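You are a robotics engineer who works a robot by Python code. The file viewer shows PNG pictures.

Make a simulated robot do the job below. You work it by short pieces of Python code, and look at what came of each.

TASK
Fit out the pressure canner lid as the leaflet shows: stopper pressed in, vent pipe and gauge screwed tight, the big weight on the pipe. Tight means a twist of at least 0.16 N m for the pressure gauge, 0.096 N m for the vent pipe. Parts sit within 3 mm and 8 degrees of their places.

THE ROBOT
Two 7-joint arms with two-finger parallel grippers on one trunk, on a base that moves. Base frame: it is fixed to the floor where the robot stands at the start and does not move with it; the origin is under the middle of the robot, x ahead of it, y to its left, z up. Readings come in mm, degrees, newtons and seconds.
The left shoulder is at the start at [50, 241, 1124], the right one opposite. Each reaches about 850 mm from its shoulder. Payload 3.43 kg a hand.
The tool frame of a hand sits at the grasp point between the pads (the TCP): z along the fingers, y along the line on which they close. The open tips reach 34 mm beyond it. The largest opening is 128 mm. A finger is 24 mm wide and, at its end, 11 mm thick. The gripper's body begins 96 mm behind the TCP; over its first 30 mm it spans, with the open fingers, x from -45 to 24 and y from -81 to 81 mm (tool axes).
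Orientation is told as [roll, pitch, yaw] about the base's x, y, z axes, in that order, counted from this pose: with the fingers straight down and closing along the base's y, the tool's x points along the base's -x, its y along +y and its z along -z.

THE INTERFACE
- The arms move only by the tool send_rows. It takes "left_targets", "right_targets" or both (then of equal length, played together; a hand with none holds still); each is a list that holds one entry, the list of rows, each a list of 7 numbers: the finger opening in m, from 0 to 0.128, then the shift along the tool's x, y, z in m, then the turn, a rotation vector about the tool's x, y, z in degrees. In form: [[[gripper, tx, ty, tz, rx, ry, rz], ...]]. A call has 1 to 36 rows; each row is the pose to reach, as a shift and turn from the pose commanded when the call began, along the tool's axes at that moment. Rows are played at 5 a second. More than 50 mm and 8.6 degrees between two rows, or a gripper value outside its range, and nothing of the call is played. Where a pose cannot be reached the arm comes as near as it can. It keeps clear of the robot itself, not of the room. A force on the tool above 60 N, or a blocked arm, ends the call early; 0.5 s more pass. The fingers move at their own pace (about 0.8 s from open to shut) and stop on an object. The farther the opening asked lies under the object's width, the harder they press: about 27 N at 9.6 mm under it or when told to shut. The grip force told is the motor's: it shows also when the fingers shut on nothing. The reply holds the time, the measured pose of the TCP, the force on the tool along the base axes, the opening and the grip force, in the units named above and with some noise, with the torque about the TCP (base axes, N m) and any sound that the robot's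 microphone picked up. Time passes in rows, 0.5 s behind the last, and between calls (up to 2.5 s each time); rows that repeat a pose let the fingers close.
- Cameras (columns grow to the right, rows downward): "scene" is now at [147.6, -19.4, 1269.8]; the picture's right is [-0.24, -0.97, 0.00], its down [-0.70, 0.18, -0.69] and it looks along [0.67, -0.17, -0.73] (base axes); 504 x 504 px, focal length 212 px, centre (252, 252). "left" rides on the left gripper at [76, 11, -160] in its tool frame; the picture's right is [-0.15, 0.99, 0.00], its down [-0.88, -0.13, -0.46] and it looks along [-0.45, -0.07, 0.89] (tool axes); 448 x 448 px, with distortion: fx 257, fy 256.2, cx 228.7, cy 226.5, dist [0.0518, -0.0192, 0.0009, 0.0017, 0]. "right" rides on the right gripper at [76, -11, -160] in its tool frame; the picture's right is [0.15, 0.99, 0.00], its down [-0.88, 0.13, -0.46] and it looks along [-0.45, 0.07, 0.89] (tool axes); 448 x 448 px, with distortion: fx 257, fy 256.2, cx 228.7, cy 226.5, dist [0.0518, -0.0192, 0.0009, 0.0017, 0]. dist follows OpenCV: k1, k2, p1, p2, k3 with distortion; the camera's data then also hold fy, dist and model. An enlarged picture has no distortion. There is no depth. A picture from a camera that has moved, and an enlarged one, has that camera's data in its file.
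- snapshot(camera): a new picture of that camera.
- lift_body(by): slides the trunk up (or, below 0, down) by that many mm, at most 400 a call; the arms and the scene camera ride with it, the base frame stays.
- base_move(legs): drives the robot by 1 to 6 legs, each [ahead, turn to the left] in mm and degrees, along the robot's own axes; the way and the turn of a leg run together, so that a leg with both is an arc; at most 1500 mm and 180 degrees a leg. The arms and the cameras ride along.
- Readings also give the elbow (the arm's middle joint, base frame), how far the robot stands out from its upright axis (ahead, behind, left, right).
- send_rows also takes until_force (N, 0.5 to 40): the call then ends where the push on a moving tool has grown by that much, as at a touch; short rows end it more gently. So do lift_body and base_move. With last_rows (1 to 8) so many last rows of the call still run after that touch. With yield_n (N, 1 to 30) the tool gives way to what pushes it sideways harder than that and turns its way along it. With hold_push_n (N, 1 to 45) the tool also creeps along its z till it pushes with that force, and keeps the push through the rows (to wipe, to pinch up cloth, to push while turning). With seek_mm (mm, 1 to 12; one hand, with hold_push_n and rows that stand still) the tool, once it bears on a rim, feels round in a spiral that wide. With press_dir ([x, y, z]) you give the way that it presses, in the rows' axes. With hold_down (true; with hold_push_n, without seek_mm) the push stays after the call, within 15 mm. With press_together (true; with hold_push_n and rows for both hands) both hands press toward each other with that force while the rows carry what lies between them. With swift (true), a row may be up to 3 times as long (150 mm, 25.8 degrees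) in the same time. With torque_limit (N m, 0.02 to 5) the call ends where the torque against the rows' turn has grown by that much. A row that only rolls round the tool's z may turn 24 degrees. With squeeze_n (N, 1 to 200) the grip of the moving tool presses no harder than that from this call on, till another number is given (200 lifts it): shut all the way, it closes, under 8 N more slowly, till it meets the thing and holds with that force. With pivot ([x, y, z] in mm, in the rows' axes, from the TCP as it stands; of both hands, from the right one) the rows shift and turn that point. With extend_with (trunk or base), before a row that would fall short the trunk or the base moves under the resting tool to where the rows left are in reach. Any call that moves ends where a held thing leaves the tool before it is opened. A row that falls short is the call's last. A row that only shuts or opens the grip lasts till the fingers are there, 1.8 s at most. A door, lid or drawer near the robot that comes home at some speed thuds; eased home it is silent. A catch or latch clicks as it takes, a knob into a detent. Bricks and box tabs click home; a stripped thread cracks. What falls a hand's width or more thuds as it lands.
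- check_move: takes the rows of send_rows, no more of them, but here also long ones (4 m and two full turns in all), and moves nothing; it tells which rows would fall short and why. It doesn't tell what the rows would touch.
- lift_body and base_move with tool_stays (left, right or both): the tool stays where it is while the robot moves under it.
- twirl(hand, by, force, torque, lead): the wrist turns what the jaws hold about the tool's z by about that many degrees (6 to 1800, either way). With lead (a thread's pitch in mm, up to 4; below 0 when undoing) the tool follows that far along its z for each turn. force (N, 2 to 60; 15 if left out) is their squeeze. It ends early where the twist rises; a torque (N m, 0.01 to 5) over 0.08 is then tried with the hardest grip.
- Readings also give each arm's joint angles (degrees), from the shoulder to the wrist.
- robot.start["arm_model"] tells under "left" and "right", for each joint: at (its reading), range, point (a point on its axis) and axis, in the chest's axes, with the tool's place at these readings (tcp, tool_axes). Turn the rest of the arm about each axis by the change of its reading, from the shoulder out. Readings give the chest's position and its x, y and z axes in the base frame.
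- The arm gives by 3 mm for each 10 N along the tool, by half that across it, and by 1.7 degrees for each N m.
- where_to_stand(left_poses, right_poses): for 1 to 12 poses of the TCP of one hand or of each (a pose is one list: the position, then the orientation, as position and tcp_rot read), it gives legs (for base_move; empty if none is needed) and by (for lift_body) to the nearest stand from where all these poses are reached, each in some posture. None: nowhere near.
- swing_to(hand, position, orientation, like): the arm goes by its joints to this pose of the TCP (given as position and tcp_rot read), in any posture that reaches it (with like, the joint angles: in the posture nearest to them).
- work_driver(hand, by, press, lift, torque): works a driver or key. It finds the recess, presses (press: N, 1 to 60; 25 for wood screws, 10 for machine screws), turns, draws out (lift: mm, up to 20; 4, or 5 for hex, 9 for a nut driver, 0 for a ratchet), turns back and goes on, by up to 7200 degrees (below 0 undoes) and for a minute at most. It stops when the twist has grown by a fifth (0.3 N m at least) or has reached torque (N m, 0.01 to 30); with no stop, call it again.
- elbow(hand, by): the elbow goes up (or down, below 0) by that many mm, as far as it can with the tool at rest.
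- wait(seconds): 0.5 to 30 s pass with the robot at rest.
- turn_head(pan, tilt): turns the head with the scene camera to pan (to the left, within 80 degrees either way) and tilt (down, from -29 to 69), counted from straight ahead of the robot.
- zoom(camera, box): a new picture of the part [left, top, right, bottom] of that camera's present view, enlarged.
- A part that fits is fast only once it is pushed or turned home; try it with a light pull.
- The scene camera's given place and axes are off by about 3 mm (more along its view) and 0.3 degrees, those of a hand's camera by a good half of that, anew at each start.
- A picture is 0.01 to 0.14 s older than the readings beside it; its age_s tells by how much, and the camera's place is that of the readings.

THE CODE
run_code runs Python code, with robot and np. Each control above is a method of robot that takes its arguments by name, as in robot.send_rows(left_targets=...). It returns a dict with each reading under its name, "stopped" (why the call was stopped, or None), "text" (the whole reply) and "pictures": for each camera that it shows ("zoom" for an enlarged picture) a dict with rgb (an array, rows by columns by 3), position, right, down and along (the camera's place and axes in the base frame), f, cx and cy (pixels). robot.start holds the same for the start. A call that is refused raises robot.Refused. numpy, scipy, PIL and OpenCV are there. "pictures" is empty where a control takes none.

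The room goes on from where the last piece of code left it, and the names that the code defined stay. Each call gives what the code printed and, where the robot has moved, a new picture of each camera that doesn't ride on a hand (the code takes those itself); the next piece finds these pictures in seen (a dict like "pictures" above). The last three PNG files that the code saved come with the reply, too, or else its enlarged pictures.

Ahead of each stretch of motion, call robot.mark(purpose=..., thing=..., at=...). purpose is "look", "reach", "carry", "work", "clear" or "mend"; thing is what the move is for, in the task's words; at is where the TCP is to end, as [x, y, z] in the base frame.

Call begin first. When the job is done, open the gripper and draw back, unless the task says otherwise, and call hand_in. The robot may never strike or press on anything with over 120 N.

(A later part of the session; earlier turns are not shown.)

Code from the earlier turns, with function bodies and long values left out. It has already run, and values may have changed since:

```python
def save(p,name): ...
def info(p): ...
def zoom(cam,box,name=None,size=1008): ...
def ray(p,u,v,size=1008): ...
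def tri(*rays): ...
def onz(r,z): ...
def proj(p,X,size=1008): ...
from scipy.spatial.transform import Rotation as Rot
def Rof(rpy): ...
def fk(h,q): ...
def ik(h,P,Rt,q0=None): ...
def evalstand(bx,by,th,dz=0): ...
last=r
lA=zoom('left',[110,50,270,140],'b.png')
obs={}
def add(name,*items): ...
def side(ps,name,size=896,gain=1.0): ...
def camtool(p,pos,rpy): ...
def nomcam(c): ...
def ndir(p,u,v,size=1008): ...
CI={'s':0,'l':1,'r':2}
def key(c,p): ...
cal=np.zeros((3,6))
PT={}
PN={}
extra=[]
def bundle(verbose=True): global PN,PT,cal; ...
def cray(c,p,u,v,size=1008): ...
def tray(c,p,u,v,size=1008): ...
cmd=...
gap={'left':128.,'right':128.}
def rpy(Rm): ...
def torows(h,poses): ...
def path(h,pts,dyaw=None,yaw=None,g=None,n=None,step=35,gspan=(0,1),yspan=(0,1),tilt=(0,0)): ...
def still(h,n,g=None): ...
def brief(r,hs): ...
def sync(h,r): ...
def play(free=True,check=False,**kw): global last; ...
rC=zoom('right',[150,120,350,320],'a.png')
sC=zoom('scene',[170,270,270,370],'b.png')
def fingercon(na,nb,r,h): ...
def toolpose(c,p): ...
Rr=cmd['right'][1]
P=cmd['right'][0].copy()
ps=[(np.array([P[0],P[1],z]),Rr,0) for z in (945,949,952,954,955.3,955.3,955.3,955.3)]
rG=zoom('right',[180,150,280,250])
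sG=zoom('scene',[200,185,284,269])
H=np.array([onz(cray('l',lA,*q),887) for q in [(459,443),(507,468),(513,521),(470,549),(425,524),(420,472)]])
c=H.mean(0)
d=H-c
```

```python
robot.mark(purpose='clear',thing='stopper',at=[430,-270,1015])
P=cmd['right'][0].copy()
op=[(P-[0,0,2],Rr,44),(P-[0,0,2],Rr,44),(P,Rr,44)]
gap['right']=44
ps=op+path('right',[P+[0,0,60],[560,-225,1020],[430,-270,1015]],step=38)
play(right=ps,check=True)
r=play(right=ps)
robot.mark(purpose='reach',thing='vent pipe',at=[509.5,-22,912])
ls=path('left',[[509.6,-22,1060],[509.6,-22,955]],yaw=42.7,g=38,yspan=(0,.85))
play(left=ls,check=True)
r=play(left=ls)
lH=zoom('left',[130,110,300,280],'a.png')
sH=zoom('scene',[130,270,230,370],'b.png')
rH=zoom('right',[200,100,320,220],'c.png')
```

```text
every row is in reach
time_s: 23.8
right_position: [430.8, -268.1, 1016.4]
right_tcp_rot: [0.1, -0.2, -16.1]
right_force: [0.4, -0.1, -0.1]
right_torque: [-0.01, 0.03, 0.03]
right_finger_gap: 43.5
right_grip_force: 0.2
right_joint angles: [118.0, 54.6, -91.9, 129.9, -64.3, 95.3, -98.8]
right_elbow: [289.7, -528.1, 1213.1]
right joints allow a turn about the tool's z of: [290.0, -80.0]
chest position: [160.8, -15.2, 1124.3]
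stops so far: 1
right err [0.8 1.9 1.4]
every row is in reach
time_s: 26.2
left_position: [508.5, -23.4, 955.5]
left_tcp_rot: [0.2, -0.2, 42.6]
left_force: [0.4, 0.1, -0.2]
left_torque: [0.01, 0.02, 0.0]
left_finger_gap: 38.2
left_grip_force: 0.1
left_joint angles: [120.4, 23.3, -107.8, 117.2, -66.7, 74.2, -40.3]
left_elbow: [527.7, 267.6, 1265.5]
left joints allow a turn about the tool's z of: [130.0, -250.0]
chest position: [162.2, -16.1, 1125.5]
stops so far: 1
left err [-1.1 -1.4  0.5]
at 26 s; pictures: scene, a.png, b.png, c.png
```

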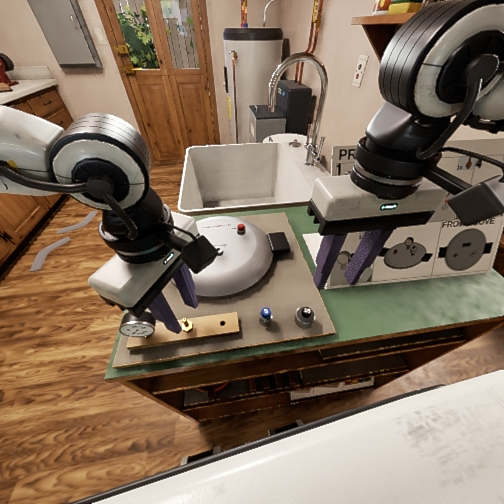

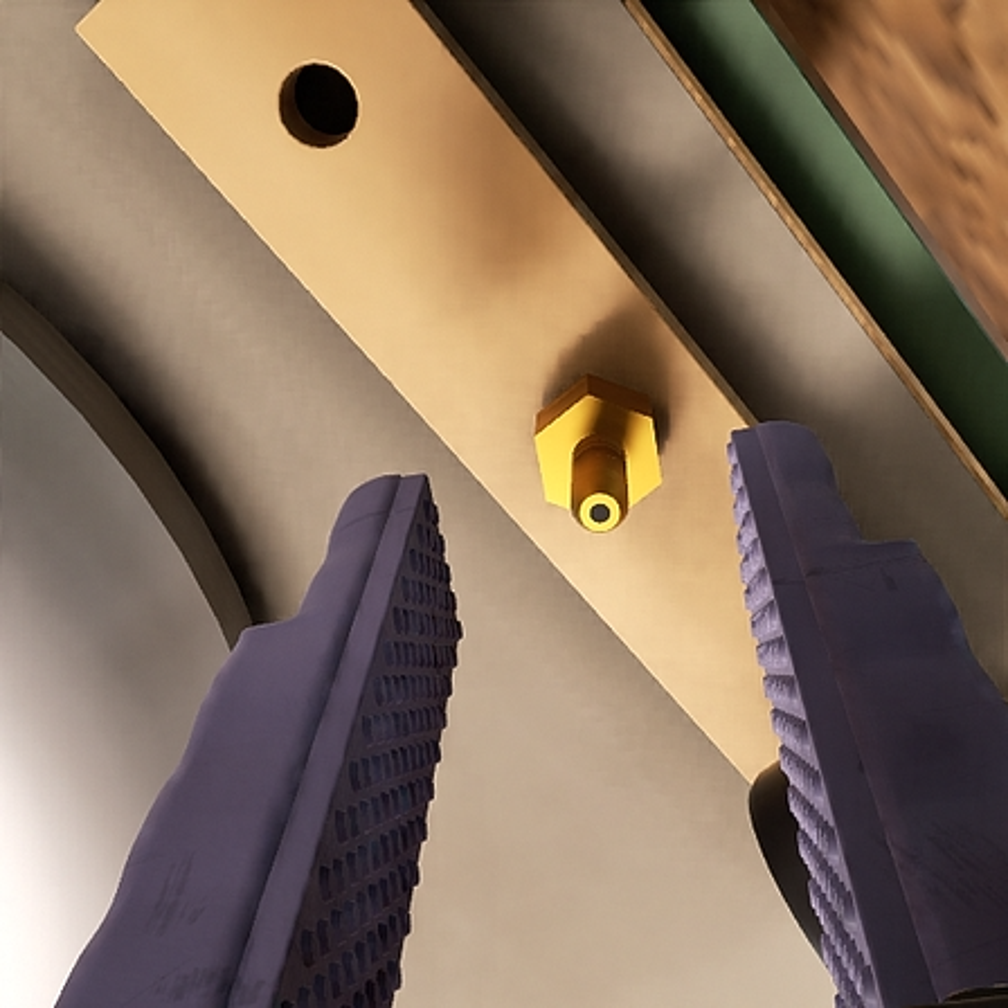

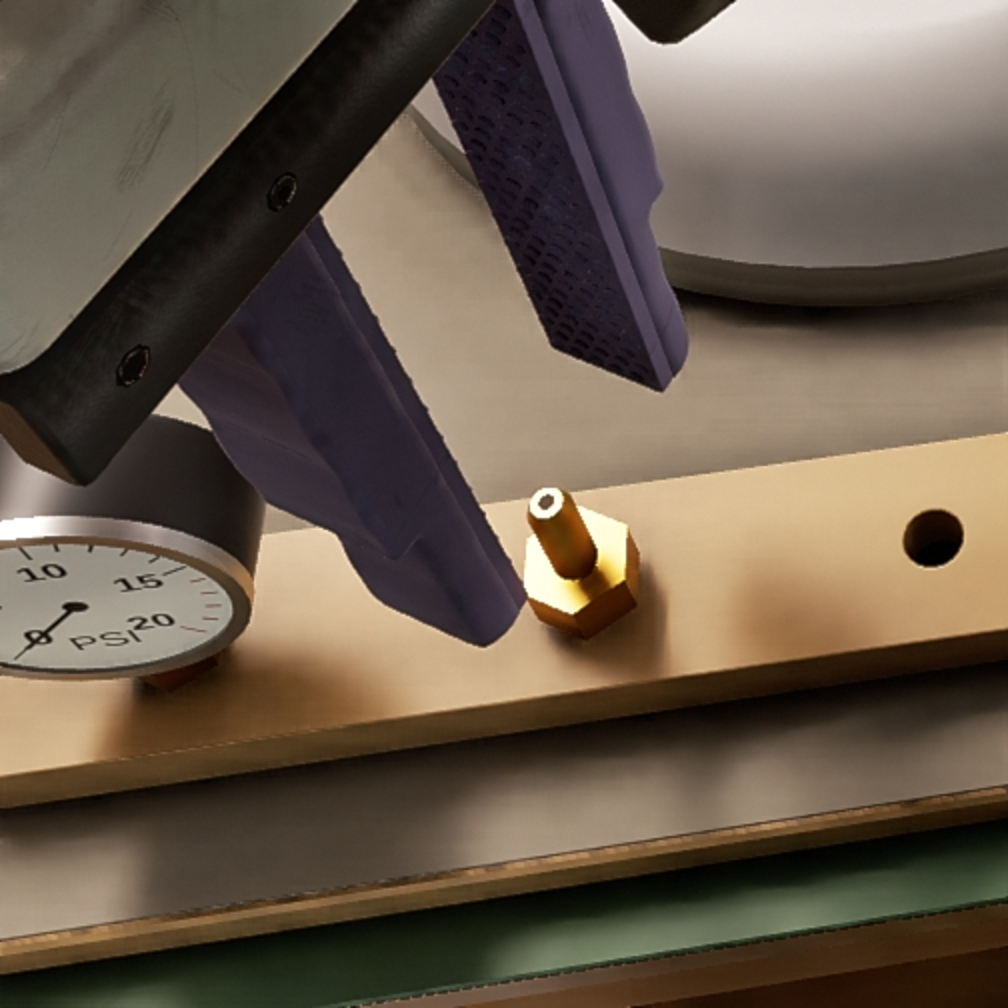

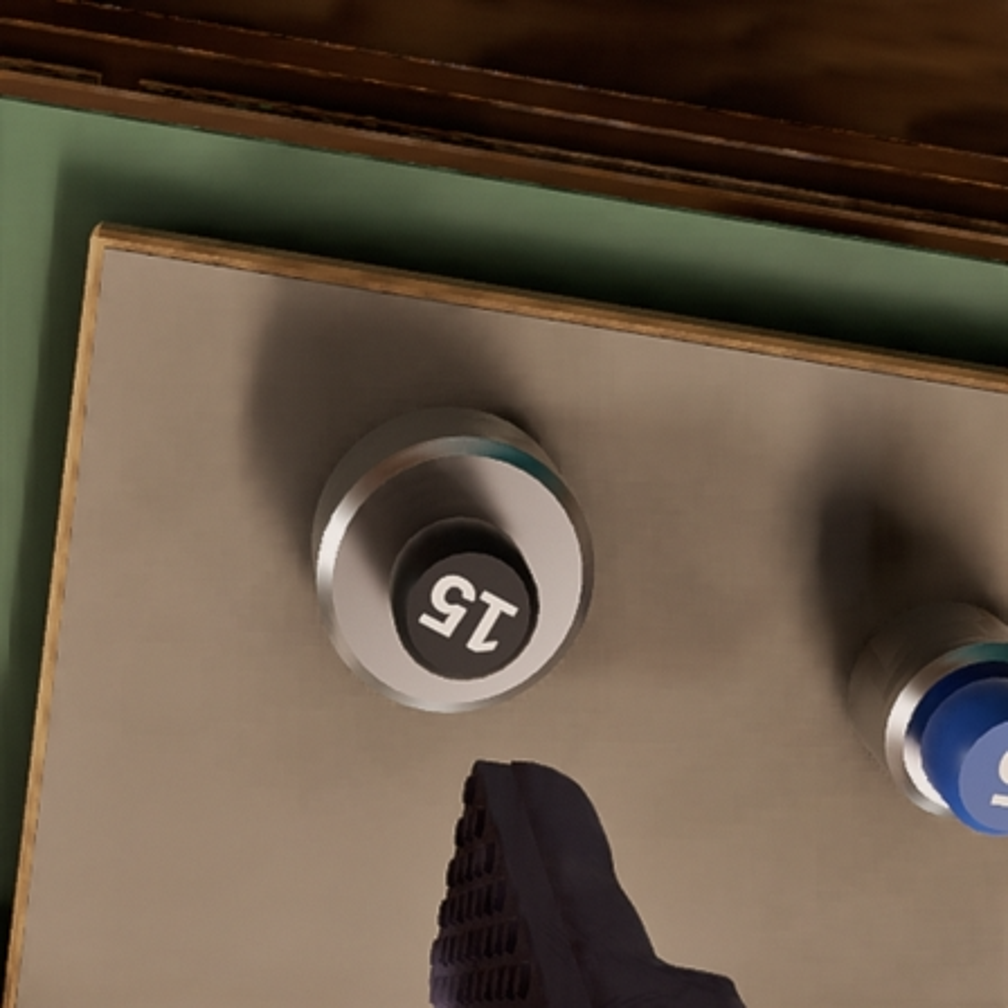

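```python
add('tip',('l',lH,599.5,513),('s',sH,546,503)); add('c2',('l',lH,76,29)); add('rh',('l',lH,318.5,105),('s',sH,933.5,538.5)); add('dial',('s',sH,75,607))
add('f2a',('l',lH,427,474),('s',sH,661,392)); add('w15',('r',rH,469,615))
extra.append(lambda P:(P['rh'][2]-P['c1'][2])/.1)
bundle()
tp,tR=toolpose('l',lH); print(tp,rpy(tR),cmd['left'][0],PT['tip']-tp, tR.T@(PT['f2a']-tp))
H=np.array([onz(cray('l',lH,*q),886.6) for q in [(587,393),(653,417),(662,482),(544,498),(535,435)]]); print(H)
d=H-PT['tip']; print(np.degrees(np.arctan2(d[:,1],d[:,0]))%60,np.linalg.norm(d[:,:2],axis=1))
```

```text
chi2 60.8 dof 121
[[ 0.03 -0.2   0.   -1.63  2.74 -0.86]
 [-0.05 -0.07 -0.15 -0.39  0.64  1.51]
 [ 0.08  0.05  0.2   1.75  1.38 -1.93]] [11.83 65.23]
tip [509.  -21.9 910.9] [0.5 0.3 1. ]
stop [490.8 -84.  887.2] [0.5 0.3 1.1]
c1 [ 463.5 -107.1  875.4] [0.5 0.3 1. ]
c2 [ 501.5 -118.   875.4] [0.5 0.3 1.1]
c3 [521.1  88.7 875.4] [0.5 0.4 1.1]
dial [519.4  53.1 918.6] [0.6 0.4 1.2]
bG [ 647.  -132.7  915.4] [0.6 0.3 1.1]
bV [724.2 -90.  915.4] [0.7 0.4 1.2]
bS [ 690.9 -209.3  915.3] [0.6 0.4 1.2]
w15 [ 435.1 -237.3  900.5] [0.7 0.4 1.4]
f1a [ 472.1 -103.   910.7] [0.6 0.4 1.4]
f1b [484.4 -59.3 910.7] [0.6 0.3 1.4]
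stop2 [ 692.6 -209.   975.3] [0.8 0.4 1.3]
rh [490.8 -84.1 875.4] [0.5 0.3 1.1]
f2a [512.9 -46.5 924.9] [0.8 0.3 1.7]
[509.1947 -23.4225 954.9313] [ 0.1453 -0.1011 42.6996] [509.2333 -22.4667 955.1667] [ -0.2138   1.4894 -43.9943] [ 12.9938 -19.5652  29.9564]
[[501.5 -29.1 886.6]
 [499.  -18.7 886.6]
 [506.7 -11.4 886.6]
 [519.3 -25.2 886.6]
 [511.5 -32.  886.6]]
[43.7722 42.0514 42.2183 42.4328 44.0492] [10.3599 10.4914 10.7772 10.8239 10.3773]
at 26 s; pictures: none, as the robot has not moved
```

```python
del obs['f2a']
cmd['left'][0]=np.array([509.2,-23.3,955.1])
ls=path('left',[[509.1,-21.9,935],[509.1,-21.9,912.3]],g=30,n=5)
ls+= [(ls[-1][0],ls[-1][1],0)]*2
r=play(left=ls)
lI=zoom('left',[180,170,280,270],'a.png')
sI=zoom('scene',[140,280,224,364],'b.png')
```

```text
time_s: 28.2
left_position: [510.6, -21.8, 912.8]
left_tcp_rot: [0.1, 0.4, 42.6]
left_force: [-0.1, -0.6, -0.6]
left_mean force: [0.55, 0.16, 0.08]
left_torque: [-0.02, -0.03, -0.02]
left_finger_gap: 19.4
left_grip_force: 26.9
left_joint angles: [116.8, 22.3, -112.3, 118.8, -72.4, 68.8, -38.2]
left_elbow: [538.0, 262.1, 1248.8]
left joints allow a turn about the tool's z of: [130.0, -250.0]
chest position: [162.1, -16.1, 1125.4]
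stops so far: 1
left err [1.5 0.1 0.5]
at 28 s; pictures: scene, a.png, b.png
```

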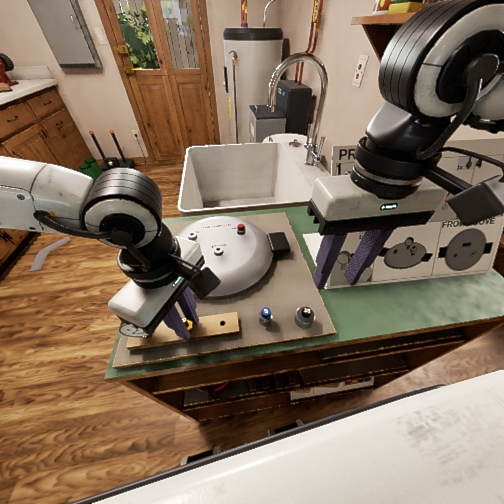

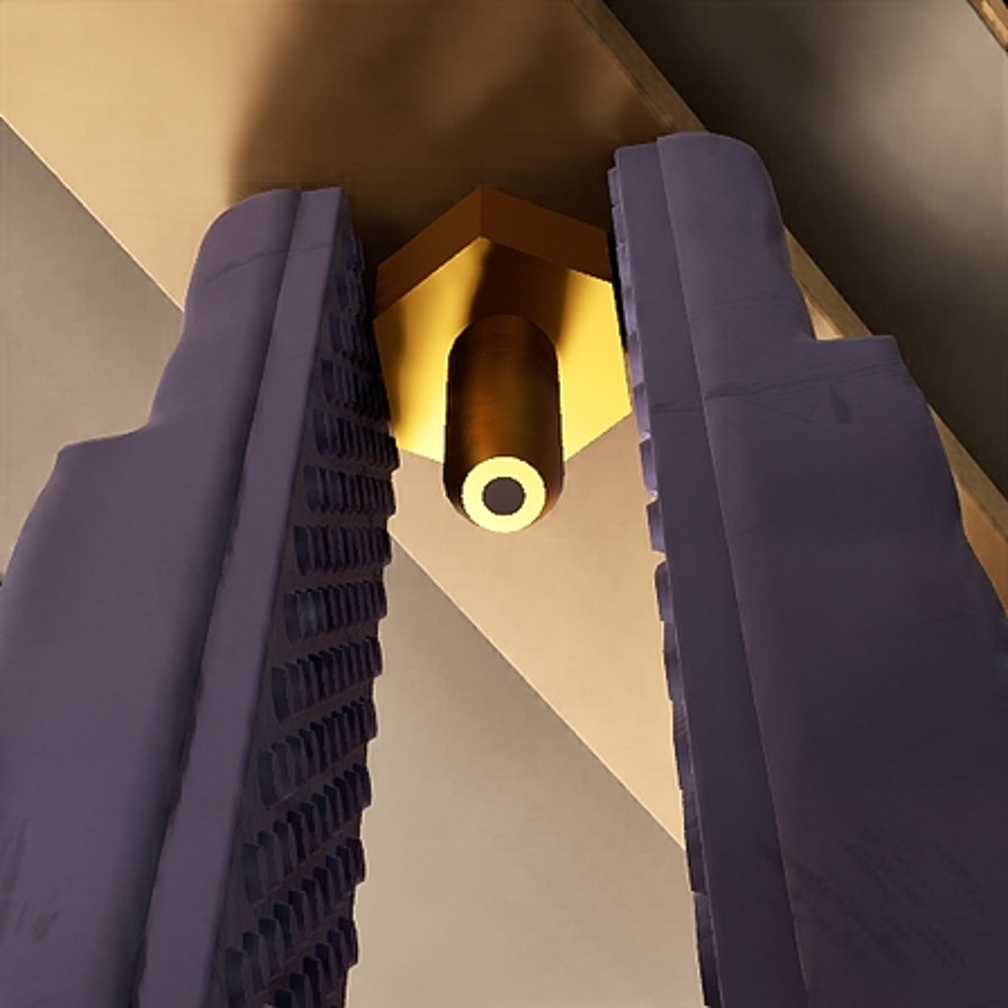

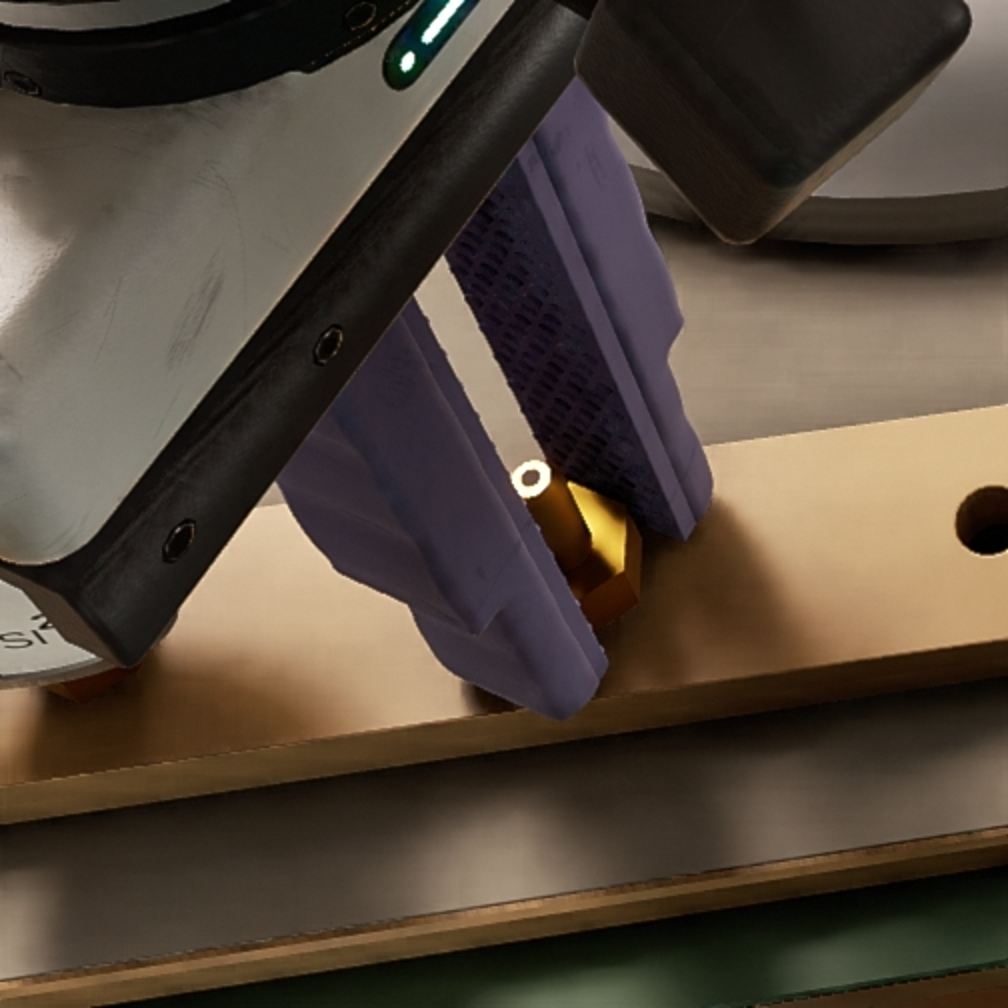

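```python
print('tip',onz(tray('l',lI,503.5,496),1.5),'hex near top',onz(tray('l',lI,481,235),25.5),'near bottom',onz(tray('l',lI,481,185),37))
robot.mark(purpose='carry',thing='vent pipe',at=[724,-90,960])
P=cmd['left'][0]
ls=path('left',[P+[0,0,40],P+[0,0,90],[640,-70,1010],[724.3,-90.1,1005]],dyaw=120,yspan=(.1,1))
print(len(ls)); play(left=ls,check=True)
r=play(left=ls)
lJ=zoom('left',[180,140,280,240],'a.png')
sJ=zoom('scene',[150,180,234,264],'b.png')
```

```text
tip [-1.1 -0.1  1.5] hex near top [ 9.3 -0.2 25.5] near bottom [ 9.4 -0.3 37. ]
22
every row is in reach
time_s: 33.0
left_position: [724.6, -89.9, 1004.6]
left_tcp_rot: [-0.1, 0.1, 162.6]
left_force: [-0.3, 0.9, -1.3]
left_torque: [0.0, 0.02, 0.0]
left_finger_gap: 19.4
left_grip_force: 27.2
left_joint angles: [117.1, -0.6, -123.0, 51.0, -48.6, 84.7, 35.1]
left_elbow: [529.5, 137.4, 1254.1]
left joints allow a turn about the tool's z of: [210.0, -140.0]
chest position: [161.4, -15.0, 1123.2]
stops so far: 1
left err [ 0.3  0.2 -0.4]
at 33 s; pictures: scene, a.png, b.png
```

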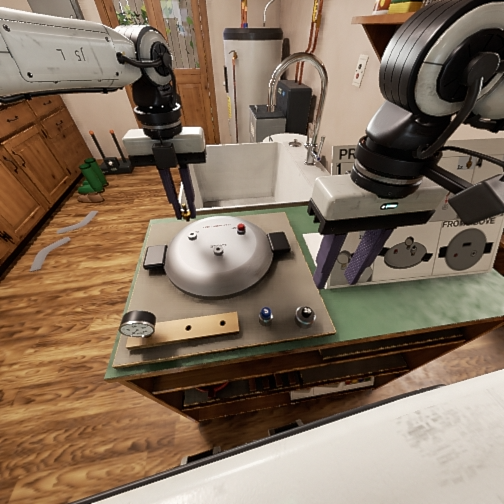

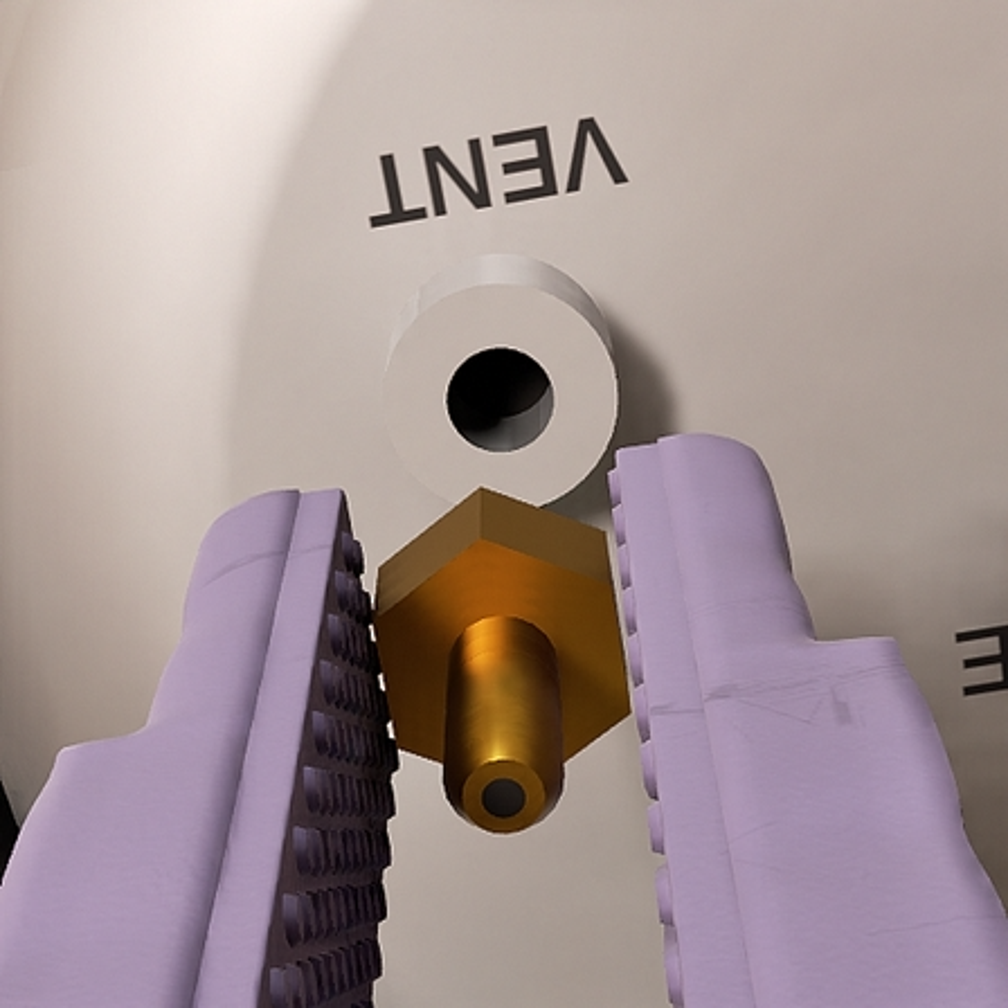

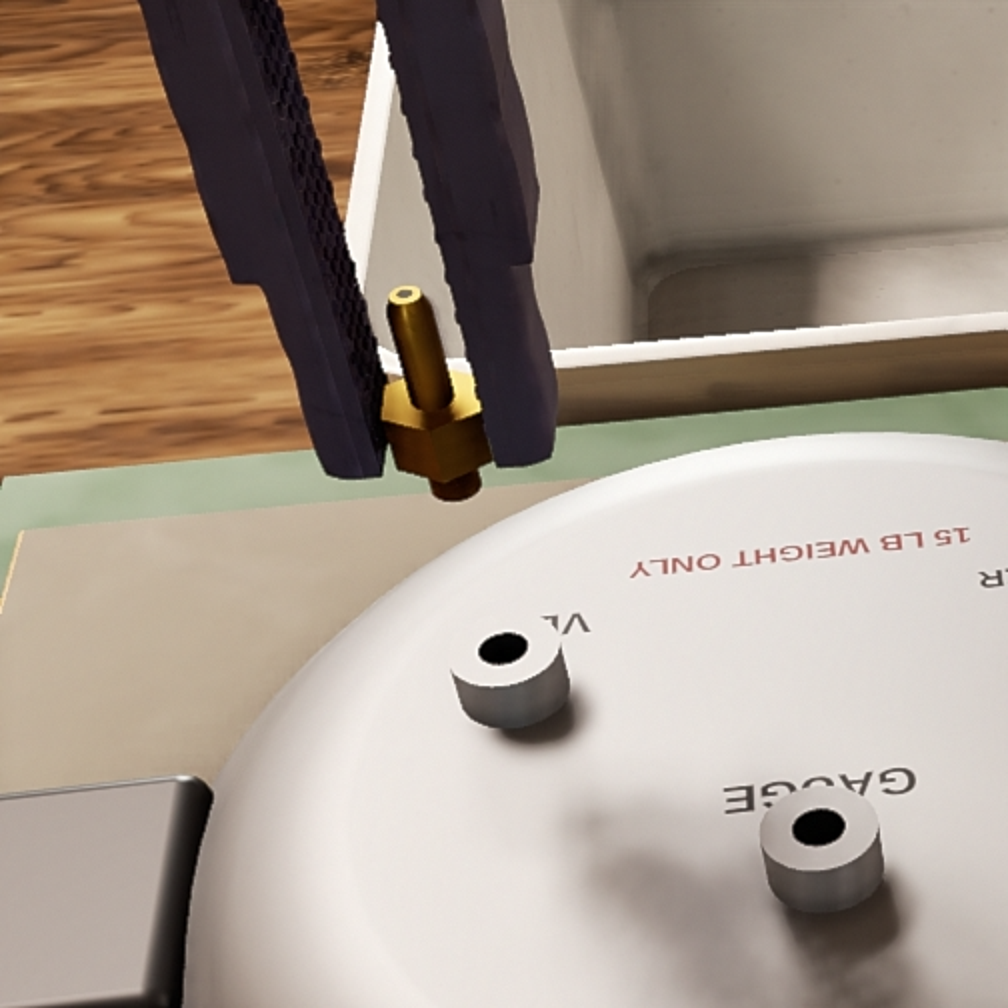

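```python
add('bV',('l',lJ,500,399.5),('s',sJ,503,648)); add('bG',('s',sJ,818.5,827)); add('tip2',('l',lJ,503,797),('s',sJ,404.5,294))
bundle()
tp,tR=toolpose('l',lJ); print(tp,rpy(tR),cmd['left'][0],PT['bV']-tp,PT['tip2']-tp,tR.T@(PT['tip2']-tp))
def cproj(c,p,X,size=1008):
    n=PN.get(key(c,p),np.zeros(6)); Rc=Rot.from_rotvec(np.radians(n[:3])).as_matrix()@np.c_[p['right'],p['down'],p['along']]
    q=Rot.from_rotvec(np.radians(cal[CI[c],:3])).as_matrix().T@(Rc.T@(np.array(X)-p['position']-n[3:])-cal[CI[c],3:])
    return (q[:2]/q[2]*p['f']+[p['cx'],p['cy']])*size/p['rgb'].shape[1]
for dz in (24,35.5,42,44,46): print(dz,cproj('s',sJ,PT['tip2']-[0,0,dz]),cproj('s',sJ,PT['tip2']-[5,0,dz]))
```

```text
chi2 64.1 dof 127
[[ 0.03 -0.15  0.01 -1.92  2.81 -0.53]
 [-0.08 -0.09 -0.13 -0.35  0.52  1.85]
 [ 0.09  0.03  0.21  1.81  1.38 -1.61]] [11.81 65.13]
tip [509.1 -22.1 910.6] [0.4 0.3 0.8]
stop [491.  -84.1 886.9] [0.4 0.3 0.8]
c1 [ 463.6 -107.3  875. ] [0.4 0.3 0.8]
c2 [ 501.6 -118.2  875.1] [0.4 0.3 0.8]
c3 [521.3  88.5 875. ] [0.4 0.4 0.8]
dial [519.6  52.9 918.2] [0.6 0.3 1. ]
bG [ 647.1 -132.9  915. ] [0.4 0.3 0.8]
bV [724.4 -90.4 915. ] [0.4 0.3 0.8]
bS [ 691.  -209.6  915. ] [0.5 0.4 0.9]
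w15 [ 435.1 -237.5  900.3] [0.7 0.4 1.3]
f1a [ 472.1 -103.1  910.7] [0.6 0.4 1.4]
f1b [484.5 -59.4 910.6] [0.6 0.3 1.4]
stop2 [ 692.7 -209.2  975. ] [0.7 0.4 1.1]
rh [490.9 -84.3 875. ] [0.4 0.3 0.8]
tip2 [ 722.8  -90.2 1002.7] [0.5 0.4 0.8]
[ 723.6201  -90.5967 1003.9694] [ -0.1667   0.1339 162.6714] [ 724.36  -90.06 1004.92] [  0.7546   0.1791 -88.9644] [-0.7766  0.3644 -1.2892] [-0.8529 -0.1128  1.2874]
24 [434.5148 401.6671] [440.5827 416.115 ]
35.5 [448.0971 450.5476] [454.1479 465.0608]
42 [455.5712 477.4455] [461.6113 491.9901]
44 [457.8423 485.6189] [463.879  500.1723]
46 [460.1001 493.7445] [466.1333 508.3064]
at 33 s; pictures: none, as the robot has not moved
```

```python
P=cmd['left'][0]+[1.5,-0.2,0]
ls=path('left',[[P[0],P[1],982],[P[0],P[1],965]],n=5)
r=play(left=ls,free=False)
lK=zoom('left',[180,140,280,240]); sK=zoom('scene',[150,190,234,274])
P=cmd['left'][0].copy(); Rl=cmd['left'][1]
ls=[(P-[0,0,d],Rl,0) for d in np.arange(1.2,13,1.2)]
r=play(left=ls,until_force=3,free=False)
lL=zoom('left',[180,140,280,240]); sL=zoom('scene',[150,190,234,274])
side([lK,sK],'a.png'); side([lL,sL],'b.png')
```

```text
time_s: 34.4
left_position: [724.9, -89.4, 965.7]
left_tcp_rot: [-0.1, 0.1, 162.5]
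left_force: [1.1, 0.3, -0.2]
left_torque: [0.03, -0.01, -0.04]
left_finger_gap: 19.4
left_grip_force: 26.8
left_joint angles: [114.6, -0.5, -125.6, 53.8, -48.7, 79.4, 35.8]
left_elbow: [534.2, 139.5, 1244.5]
left joints allow a turn about the tool's z of: [210.0, -140.0]
chest position: [161.5, -15.0, 1123.7]
stops so far: 1
left err [-1.   0.9  0.7]
time_s: 37.0
left_position: [725.8, -90.4, 955.7]
left_tcp_rot: [-0.1, 0.1, 162.5]
left_force: [0.3, -0.3, -0.5]
left_torque: [0.0, -0.03, -0.02]
left_finger_gap: 19.4
left_grip_force: 27.0
left_joint angles: [113.9, -0.2, -125.9, 54.5, -49.3, 78.3, 36.2]
left_elbow: [536.3, 139.6, 1241.1]
left joints allow a turn about the tool's z of: [210.0, -140.0]
chest position: [161.5, -15.0, 1123.7]
stops so far: 1
stopped in row 10 (left hand): the force on the tool changed by as much as was asked; the commanded pose now lies on the row's line, as far along as the tool got
at 37 s; pictures: scene, a.png, b.png
```

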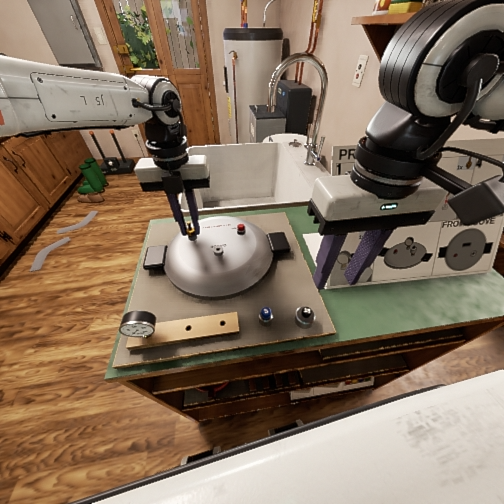

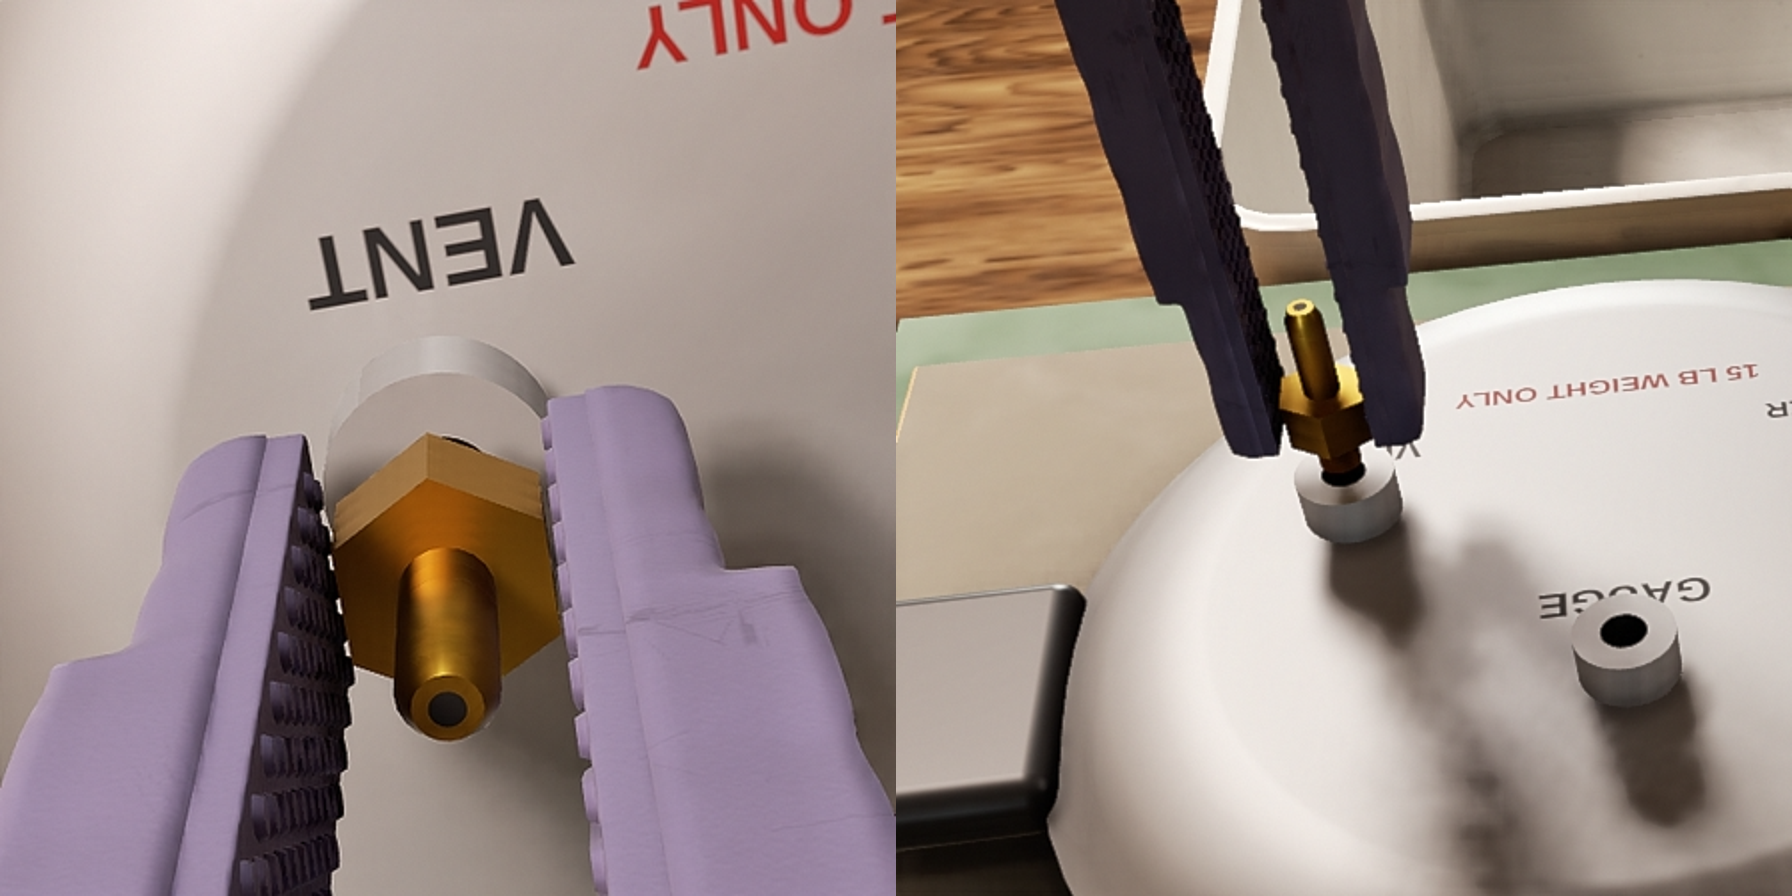

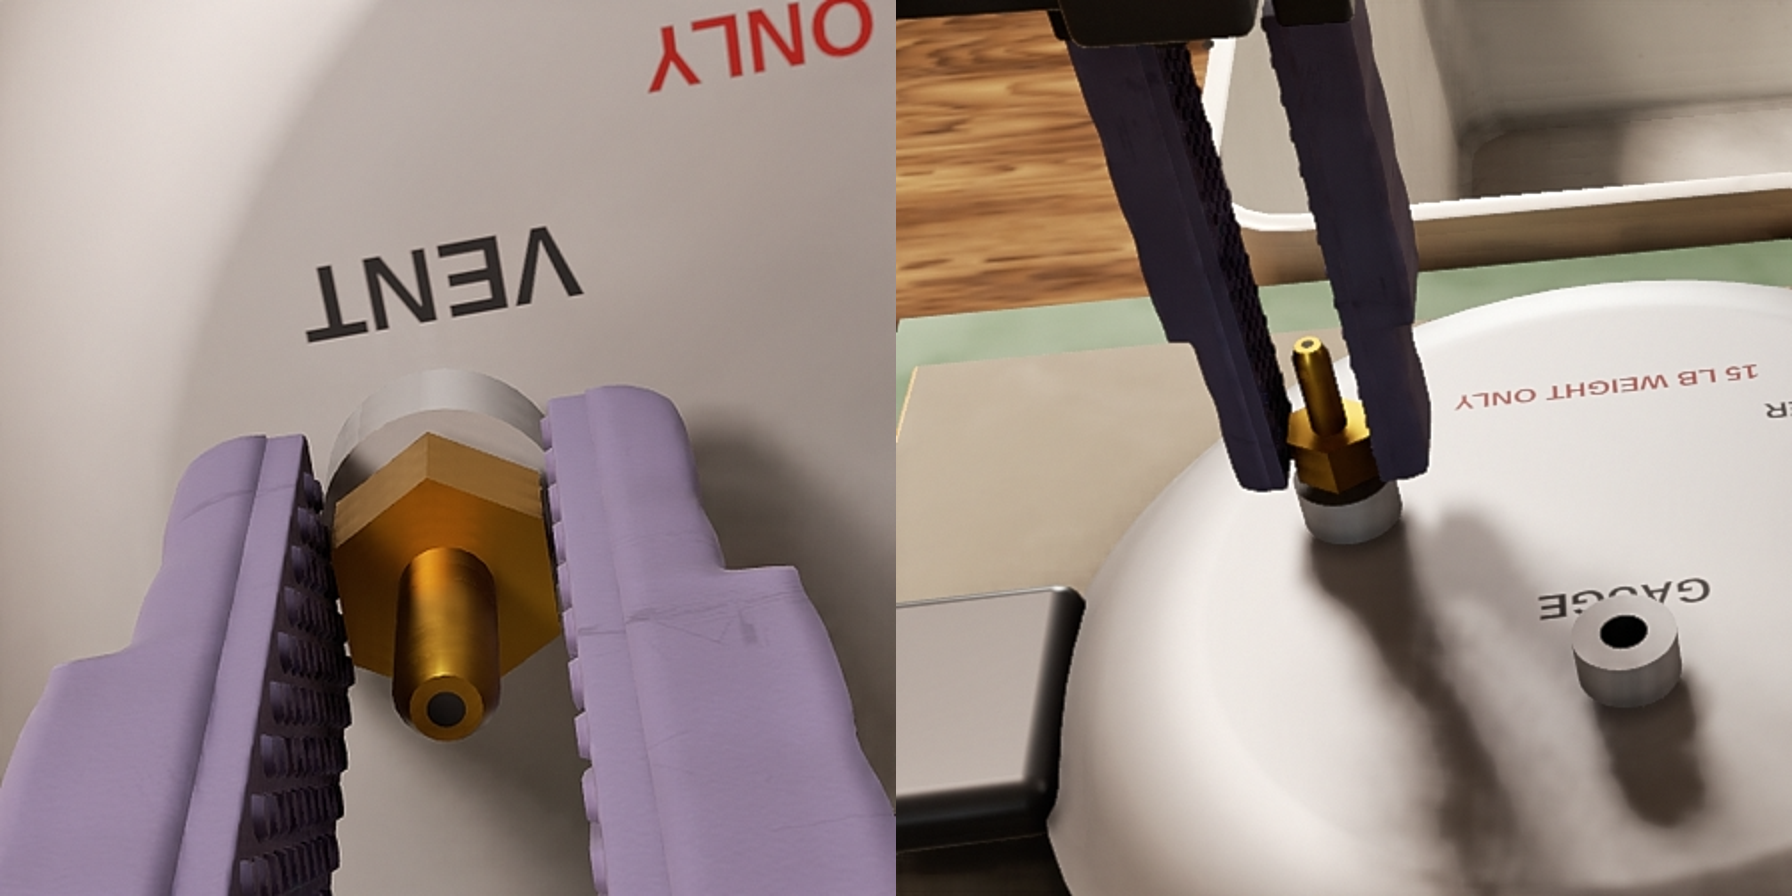

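```python
def zon(c,p,u,v,xy,size=1008):
    o,d=cray(c,p,u,v,size); t=((np.array(xy[:2])-o[:2])@d[:2])/(d[:2]@d[:2]); return np.round(o+t*d,2)
print('tip before',zon('s',sL,413,344,PT['bV'],896))
robot.mark(purpose='work',thing='vent pipe',at=[724.4,-90.4,952])
def roll(h,deg,g,n,dz=0,**kw):
    global last
    rows=[[g/1000,0,0,dz/1000*(i+1)/n,0,0,deg*(i+1)/n] for i in range(n)]
    r=robot.send_rows(**{h+'_targets':[rows]},**kw); last=r; brief(r,[h]); sync(h,r); gap[h]=g; return r
r=roll('left',180,0,10,pivot=[-1.0,0,0],hold_push_n=4,torque_limit=0.1)
lM=zoom('left',[180,140,280,240]); sM=zoom('scene',[150,190,234,274])
side([lM,sM],'a.png')
```

```text
tip before [724.37 -90.46 952.62]
time_s: 39.5
left_position: [724.8, -89.4, 954.1]
left_tcp_rot: [0.0, 0.1, -17.5]
left_force: [0.1, 0.4, 3.3]
left_torque: [0.04, 0.07, 0.02]
left_finger_gap: 19.4
left_grip_force: 27.0
left_joint angles: [104.0, 4.6, -103.8, 55.1, -71.3, 88.0, -138.0]
left_elbow: [555.0, 159.8, 1195.9]
left joints allow a turn about the tool's z of: [30.0, -320.0]
chest position: [161.3, -14.9, 1123.7]
stops so far: 1
at 39 s; pictures: scene, a.png
```

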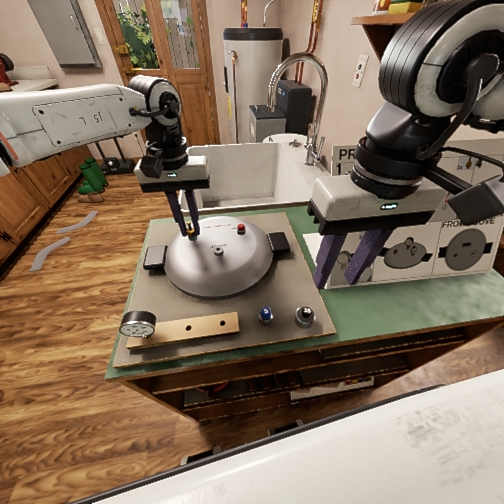

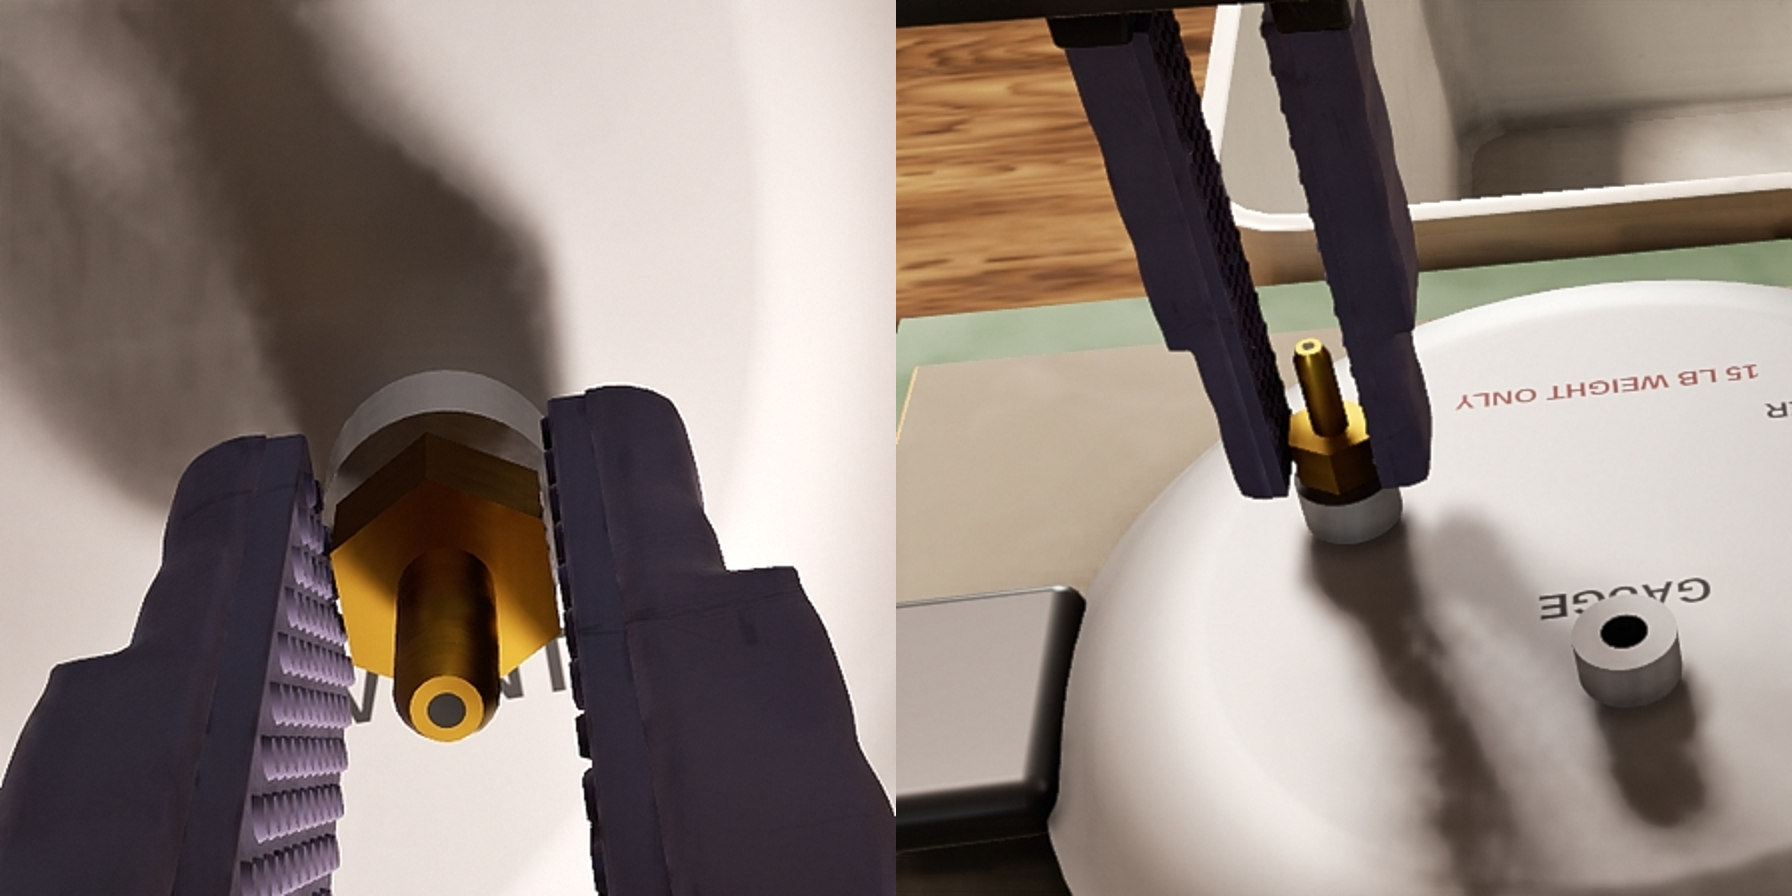

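```python
print('tip now',zon('s',sM,413,346,PT['bV'],896))
rows=[[0.030,0,0,-0.0007,0,0,0]]+[[0.030,-0.001*min(1,(i+1)/3),0,-0.0007,0,0,-20*(i+1)] for i in range(6)]
rows=[[0.030,0,0,0,0,0,0]]+rows[1:]
r=robot.send_rows(left_targets=[rows]); brief(r,['left']); sync('left',r); gap['left']=30
lN=zoom('left',[180,140,280,240]); sN=zoom('scene',[150,190,234,274]); side([lN,sN],'a.png')
r=robot.twirl(hand='left',by=900,force=15,torque=0.13,lead=1.0); last=r; brief(r,['left']); sync('left',r)
lO=zoom('left',[180,140,280,240]); sO=zoom('scene',[150,190,234,274]); side([lO,sO],'b.png')
```

```text
tip now [724.38 -90.36 952.13]
time_s: 41.8
left_position: [723.8, -89.0, 953.6]
left_tcp_rot: [0.2, -0.1, 102.7]
left_force: [1.0, 0.2, 0.4]
left_torque: [0.03, 0.01, -0.02]
left_finger_gap: 29.5
left_grip_force: 0.1
left_joint angles: [108.9, 2.7, -114.6, 54.6, -60.7, 83.2, -20.3]
left_elbow: [547.0, 150.2, 1216.2]
left joints allow a turn about the tool's z of: [150.0, -200.0]
chest position: [160.8, -15.8, 1124.6]
stops so far: 1
time_s: 80.7
left_position: [724.0, -89.0, 951.7]
left_tcp_rot: [0.2, -0.5, 102.1]
left_force: [0.8, 0.2, -0.4]
left_mean force: [0.0, 0.06, 0.21]
left_torque: [0.01, 0.01, -0.01]
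left_finger_gap: 31.8
left_grip_force: 0.0
left_joint angles: [97.5, 4.8, -91.2, 54.0, -83.6, 94.5, -17.7]
left_elbow: [560.4, 159.4, 1166.8]
chest position: [160.8, -15.8, 1124.6]
stops so far: 1
fingers rolled: 900.0
strokes: 7
at 81 s; pictures: scene, a.png, b.png
```

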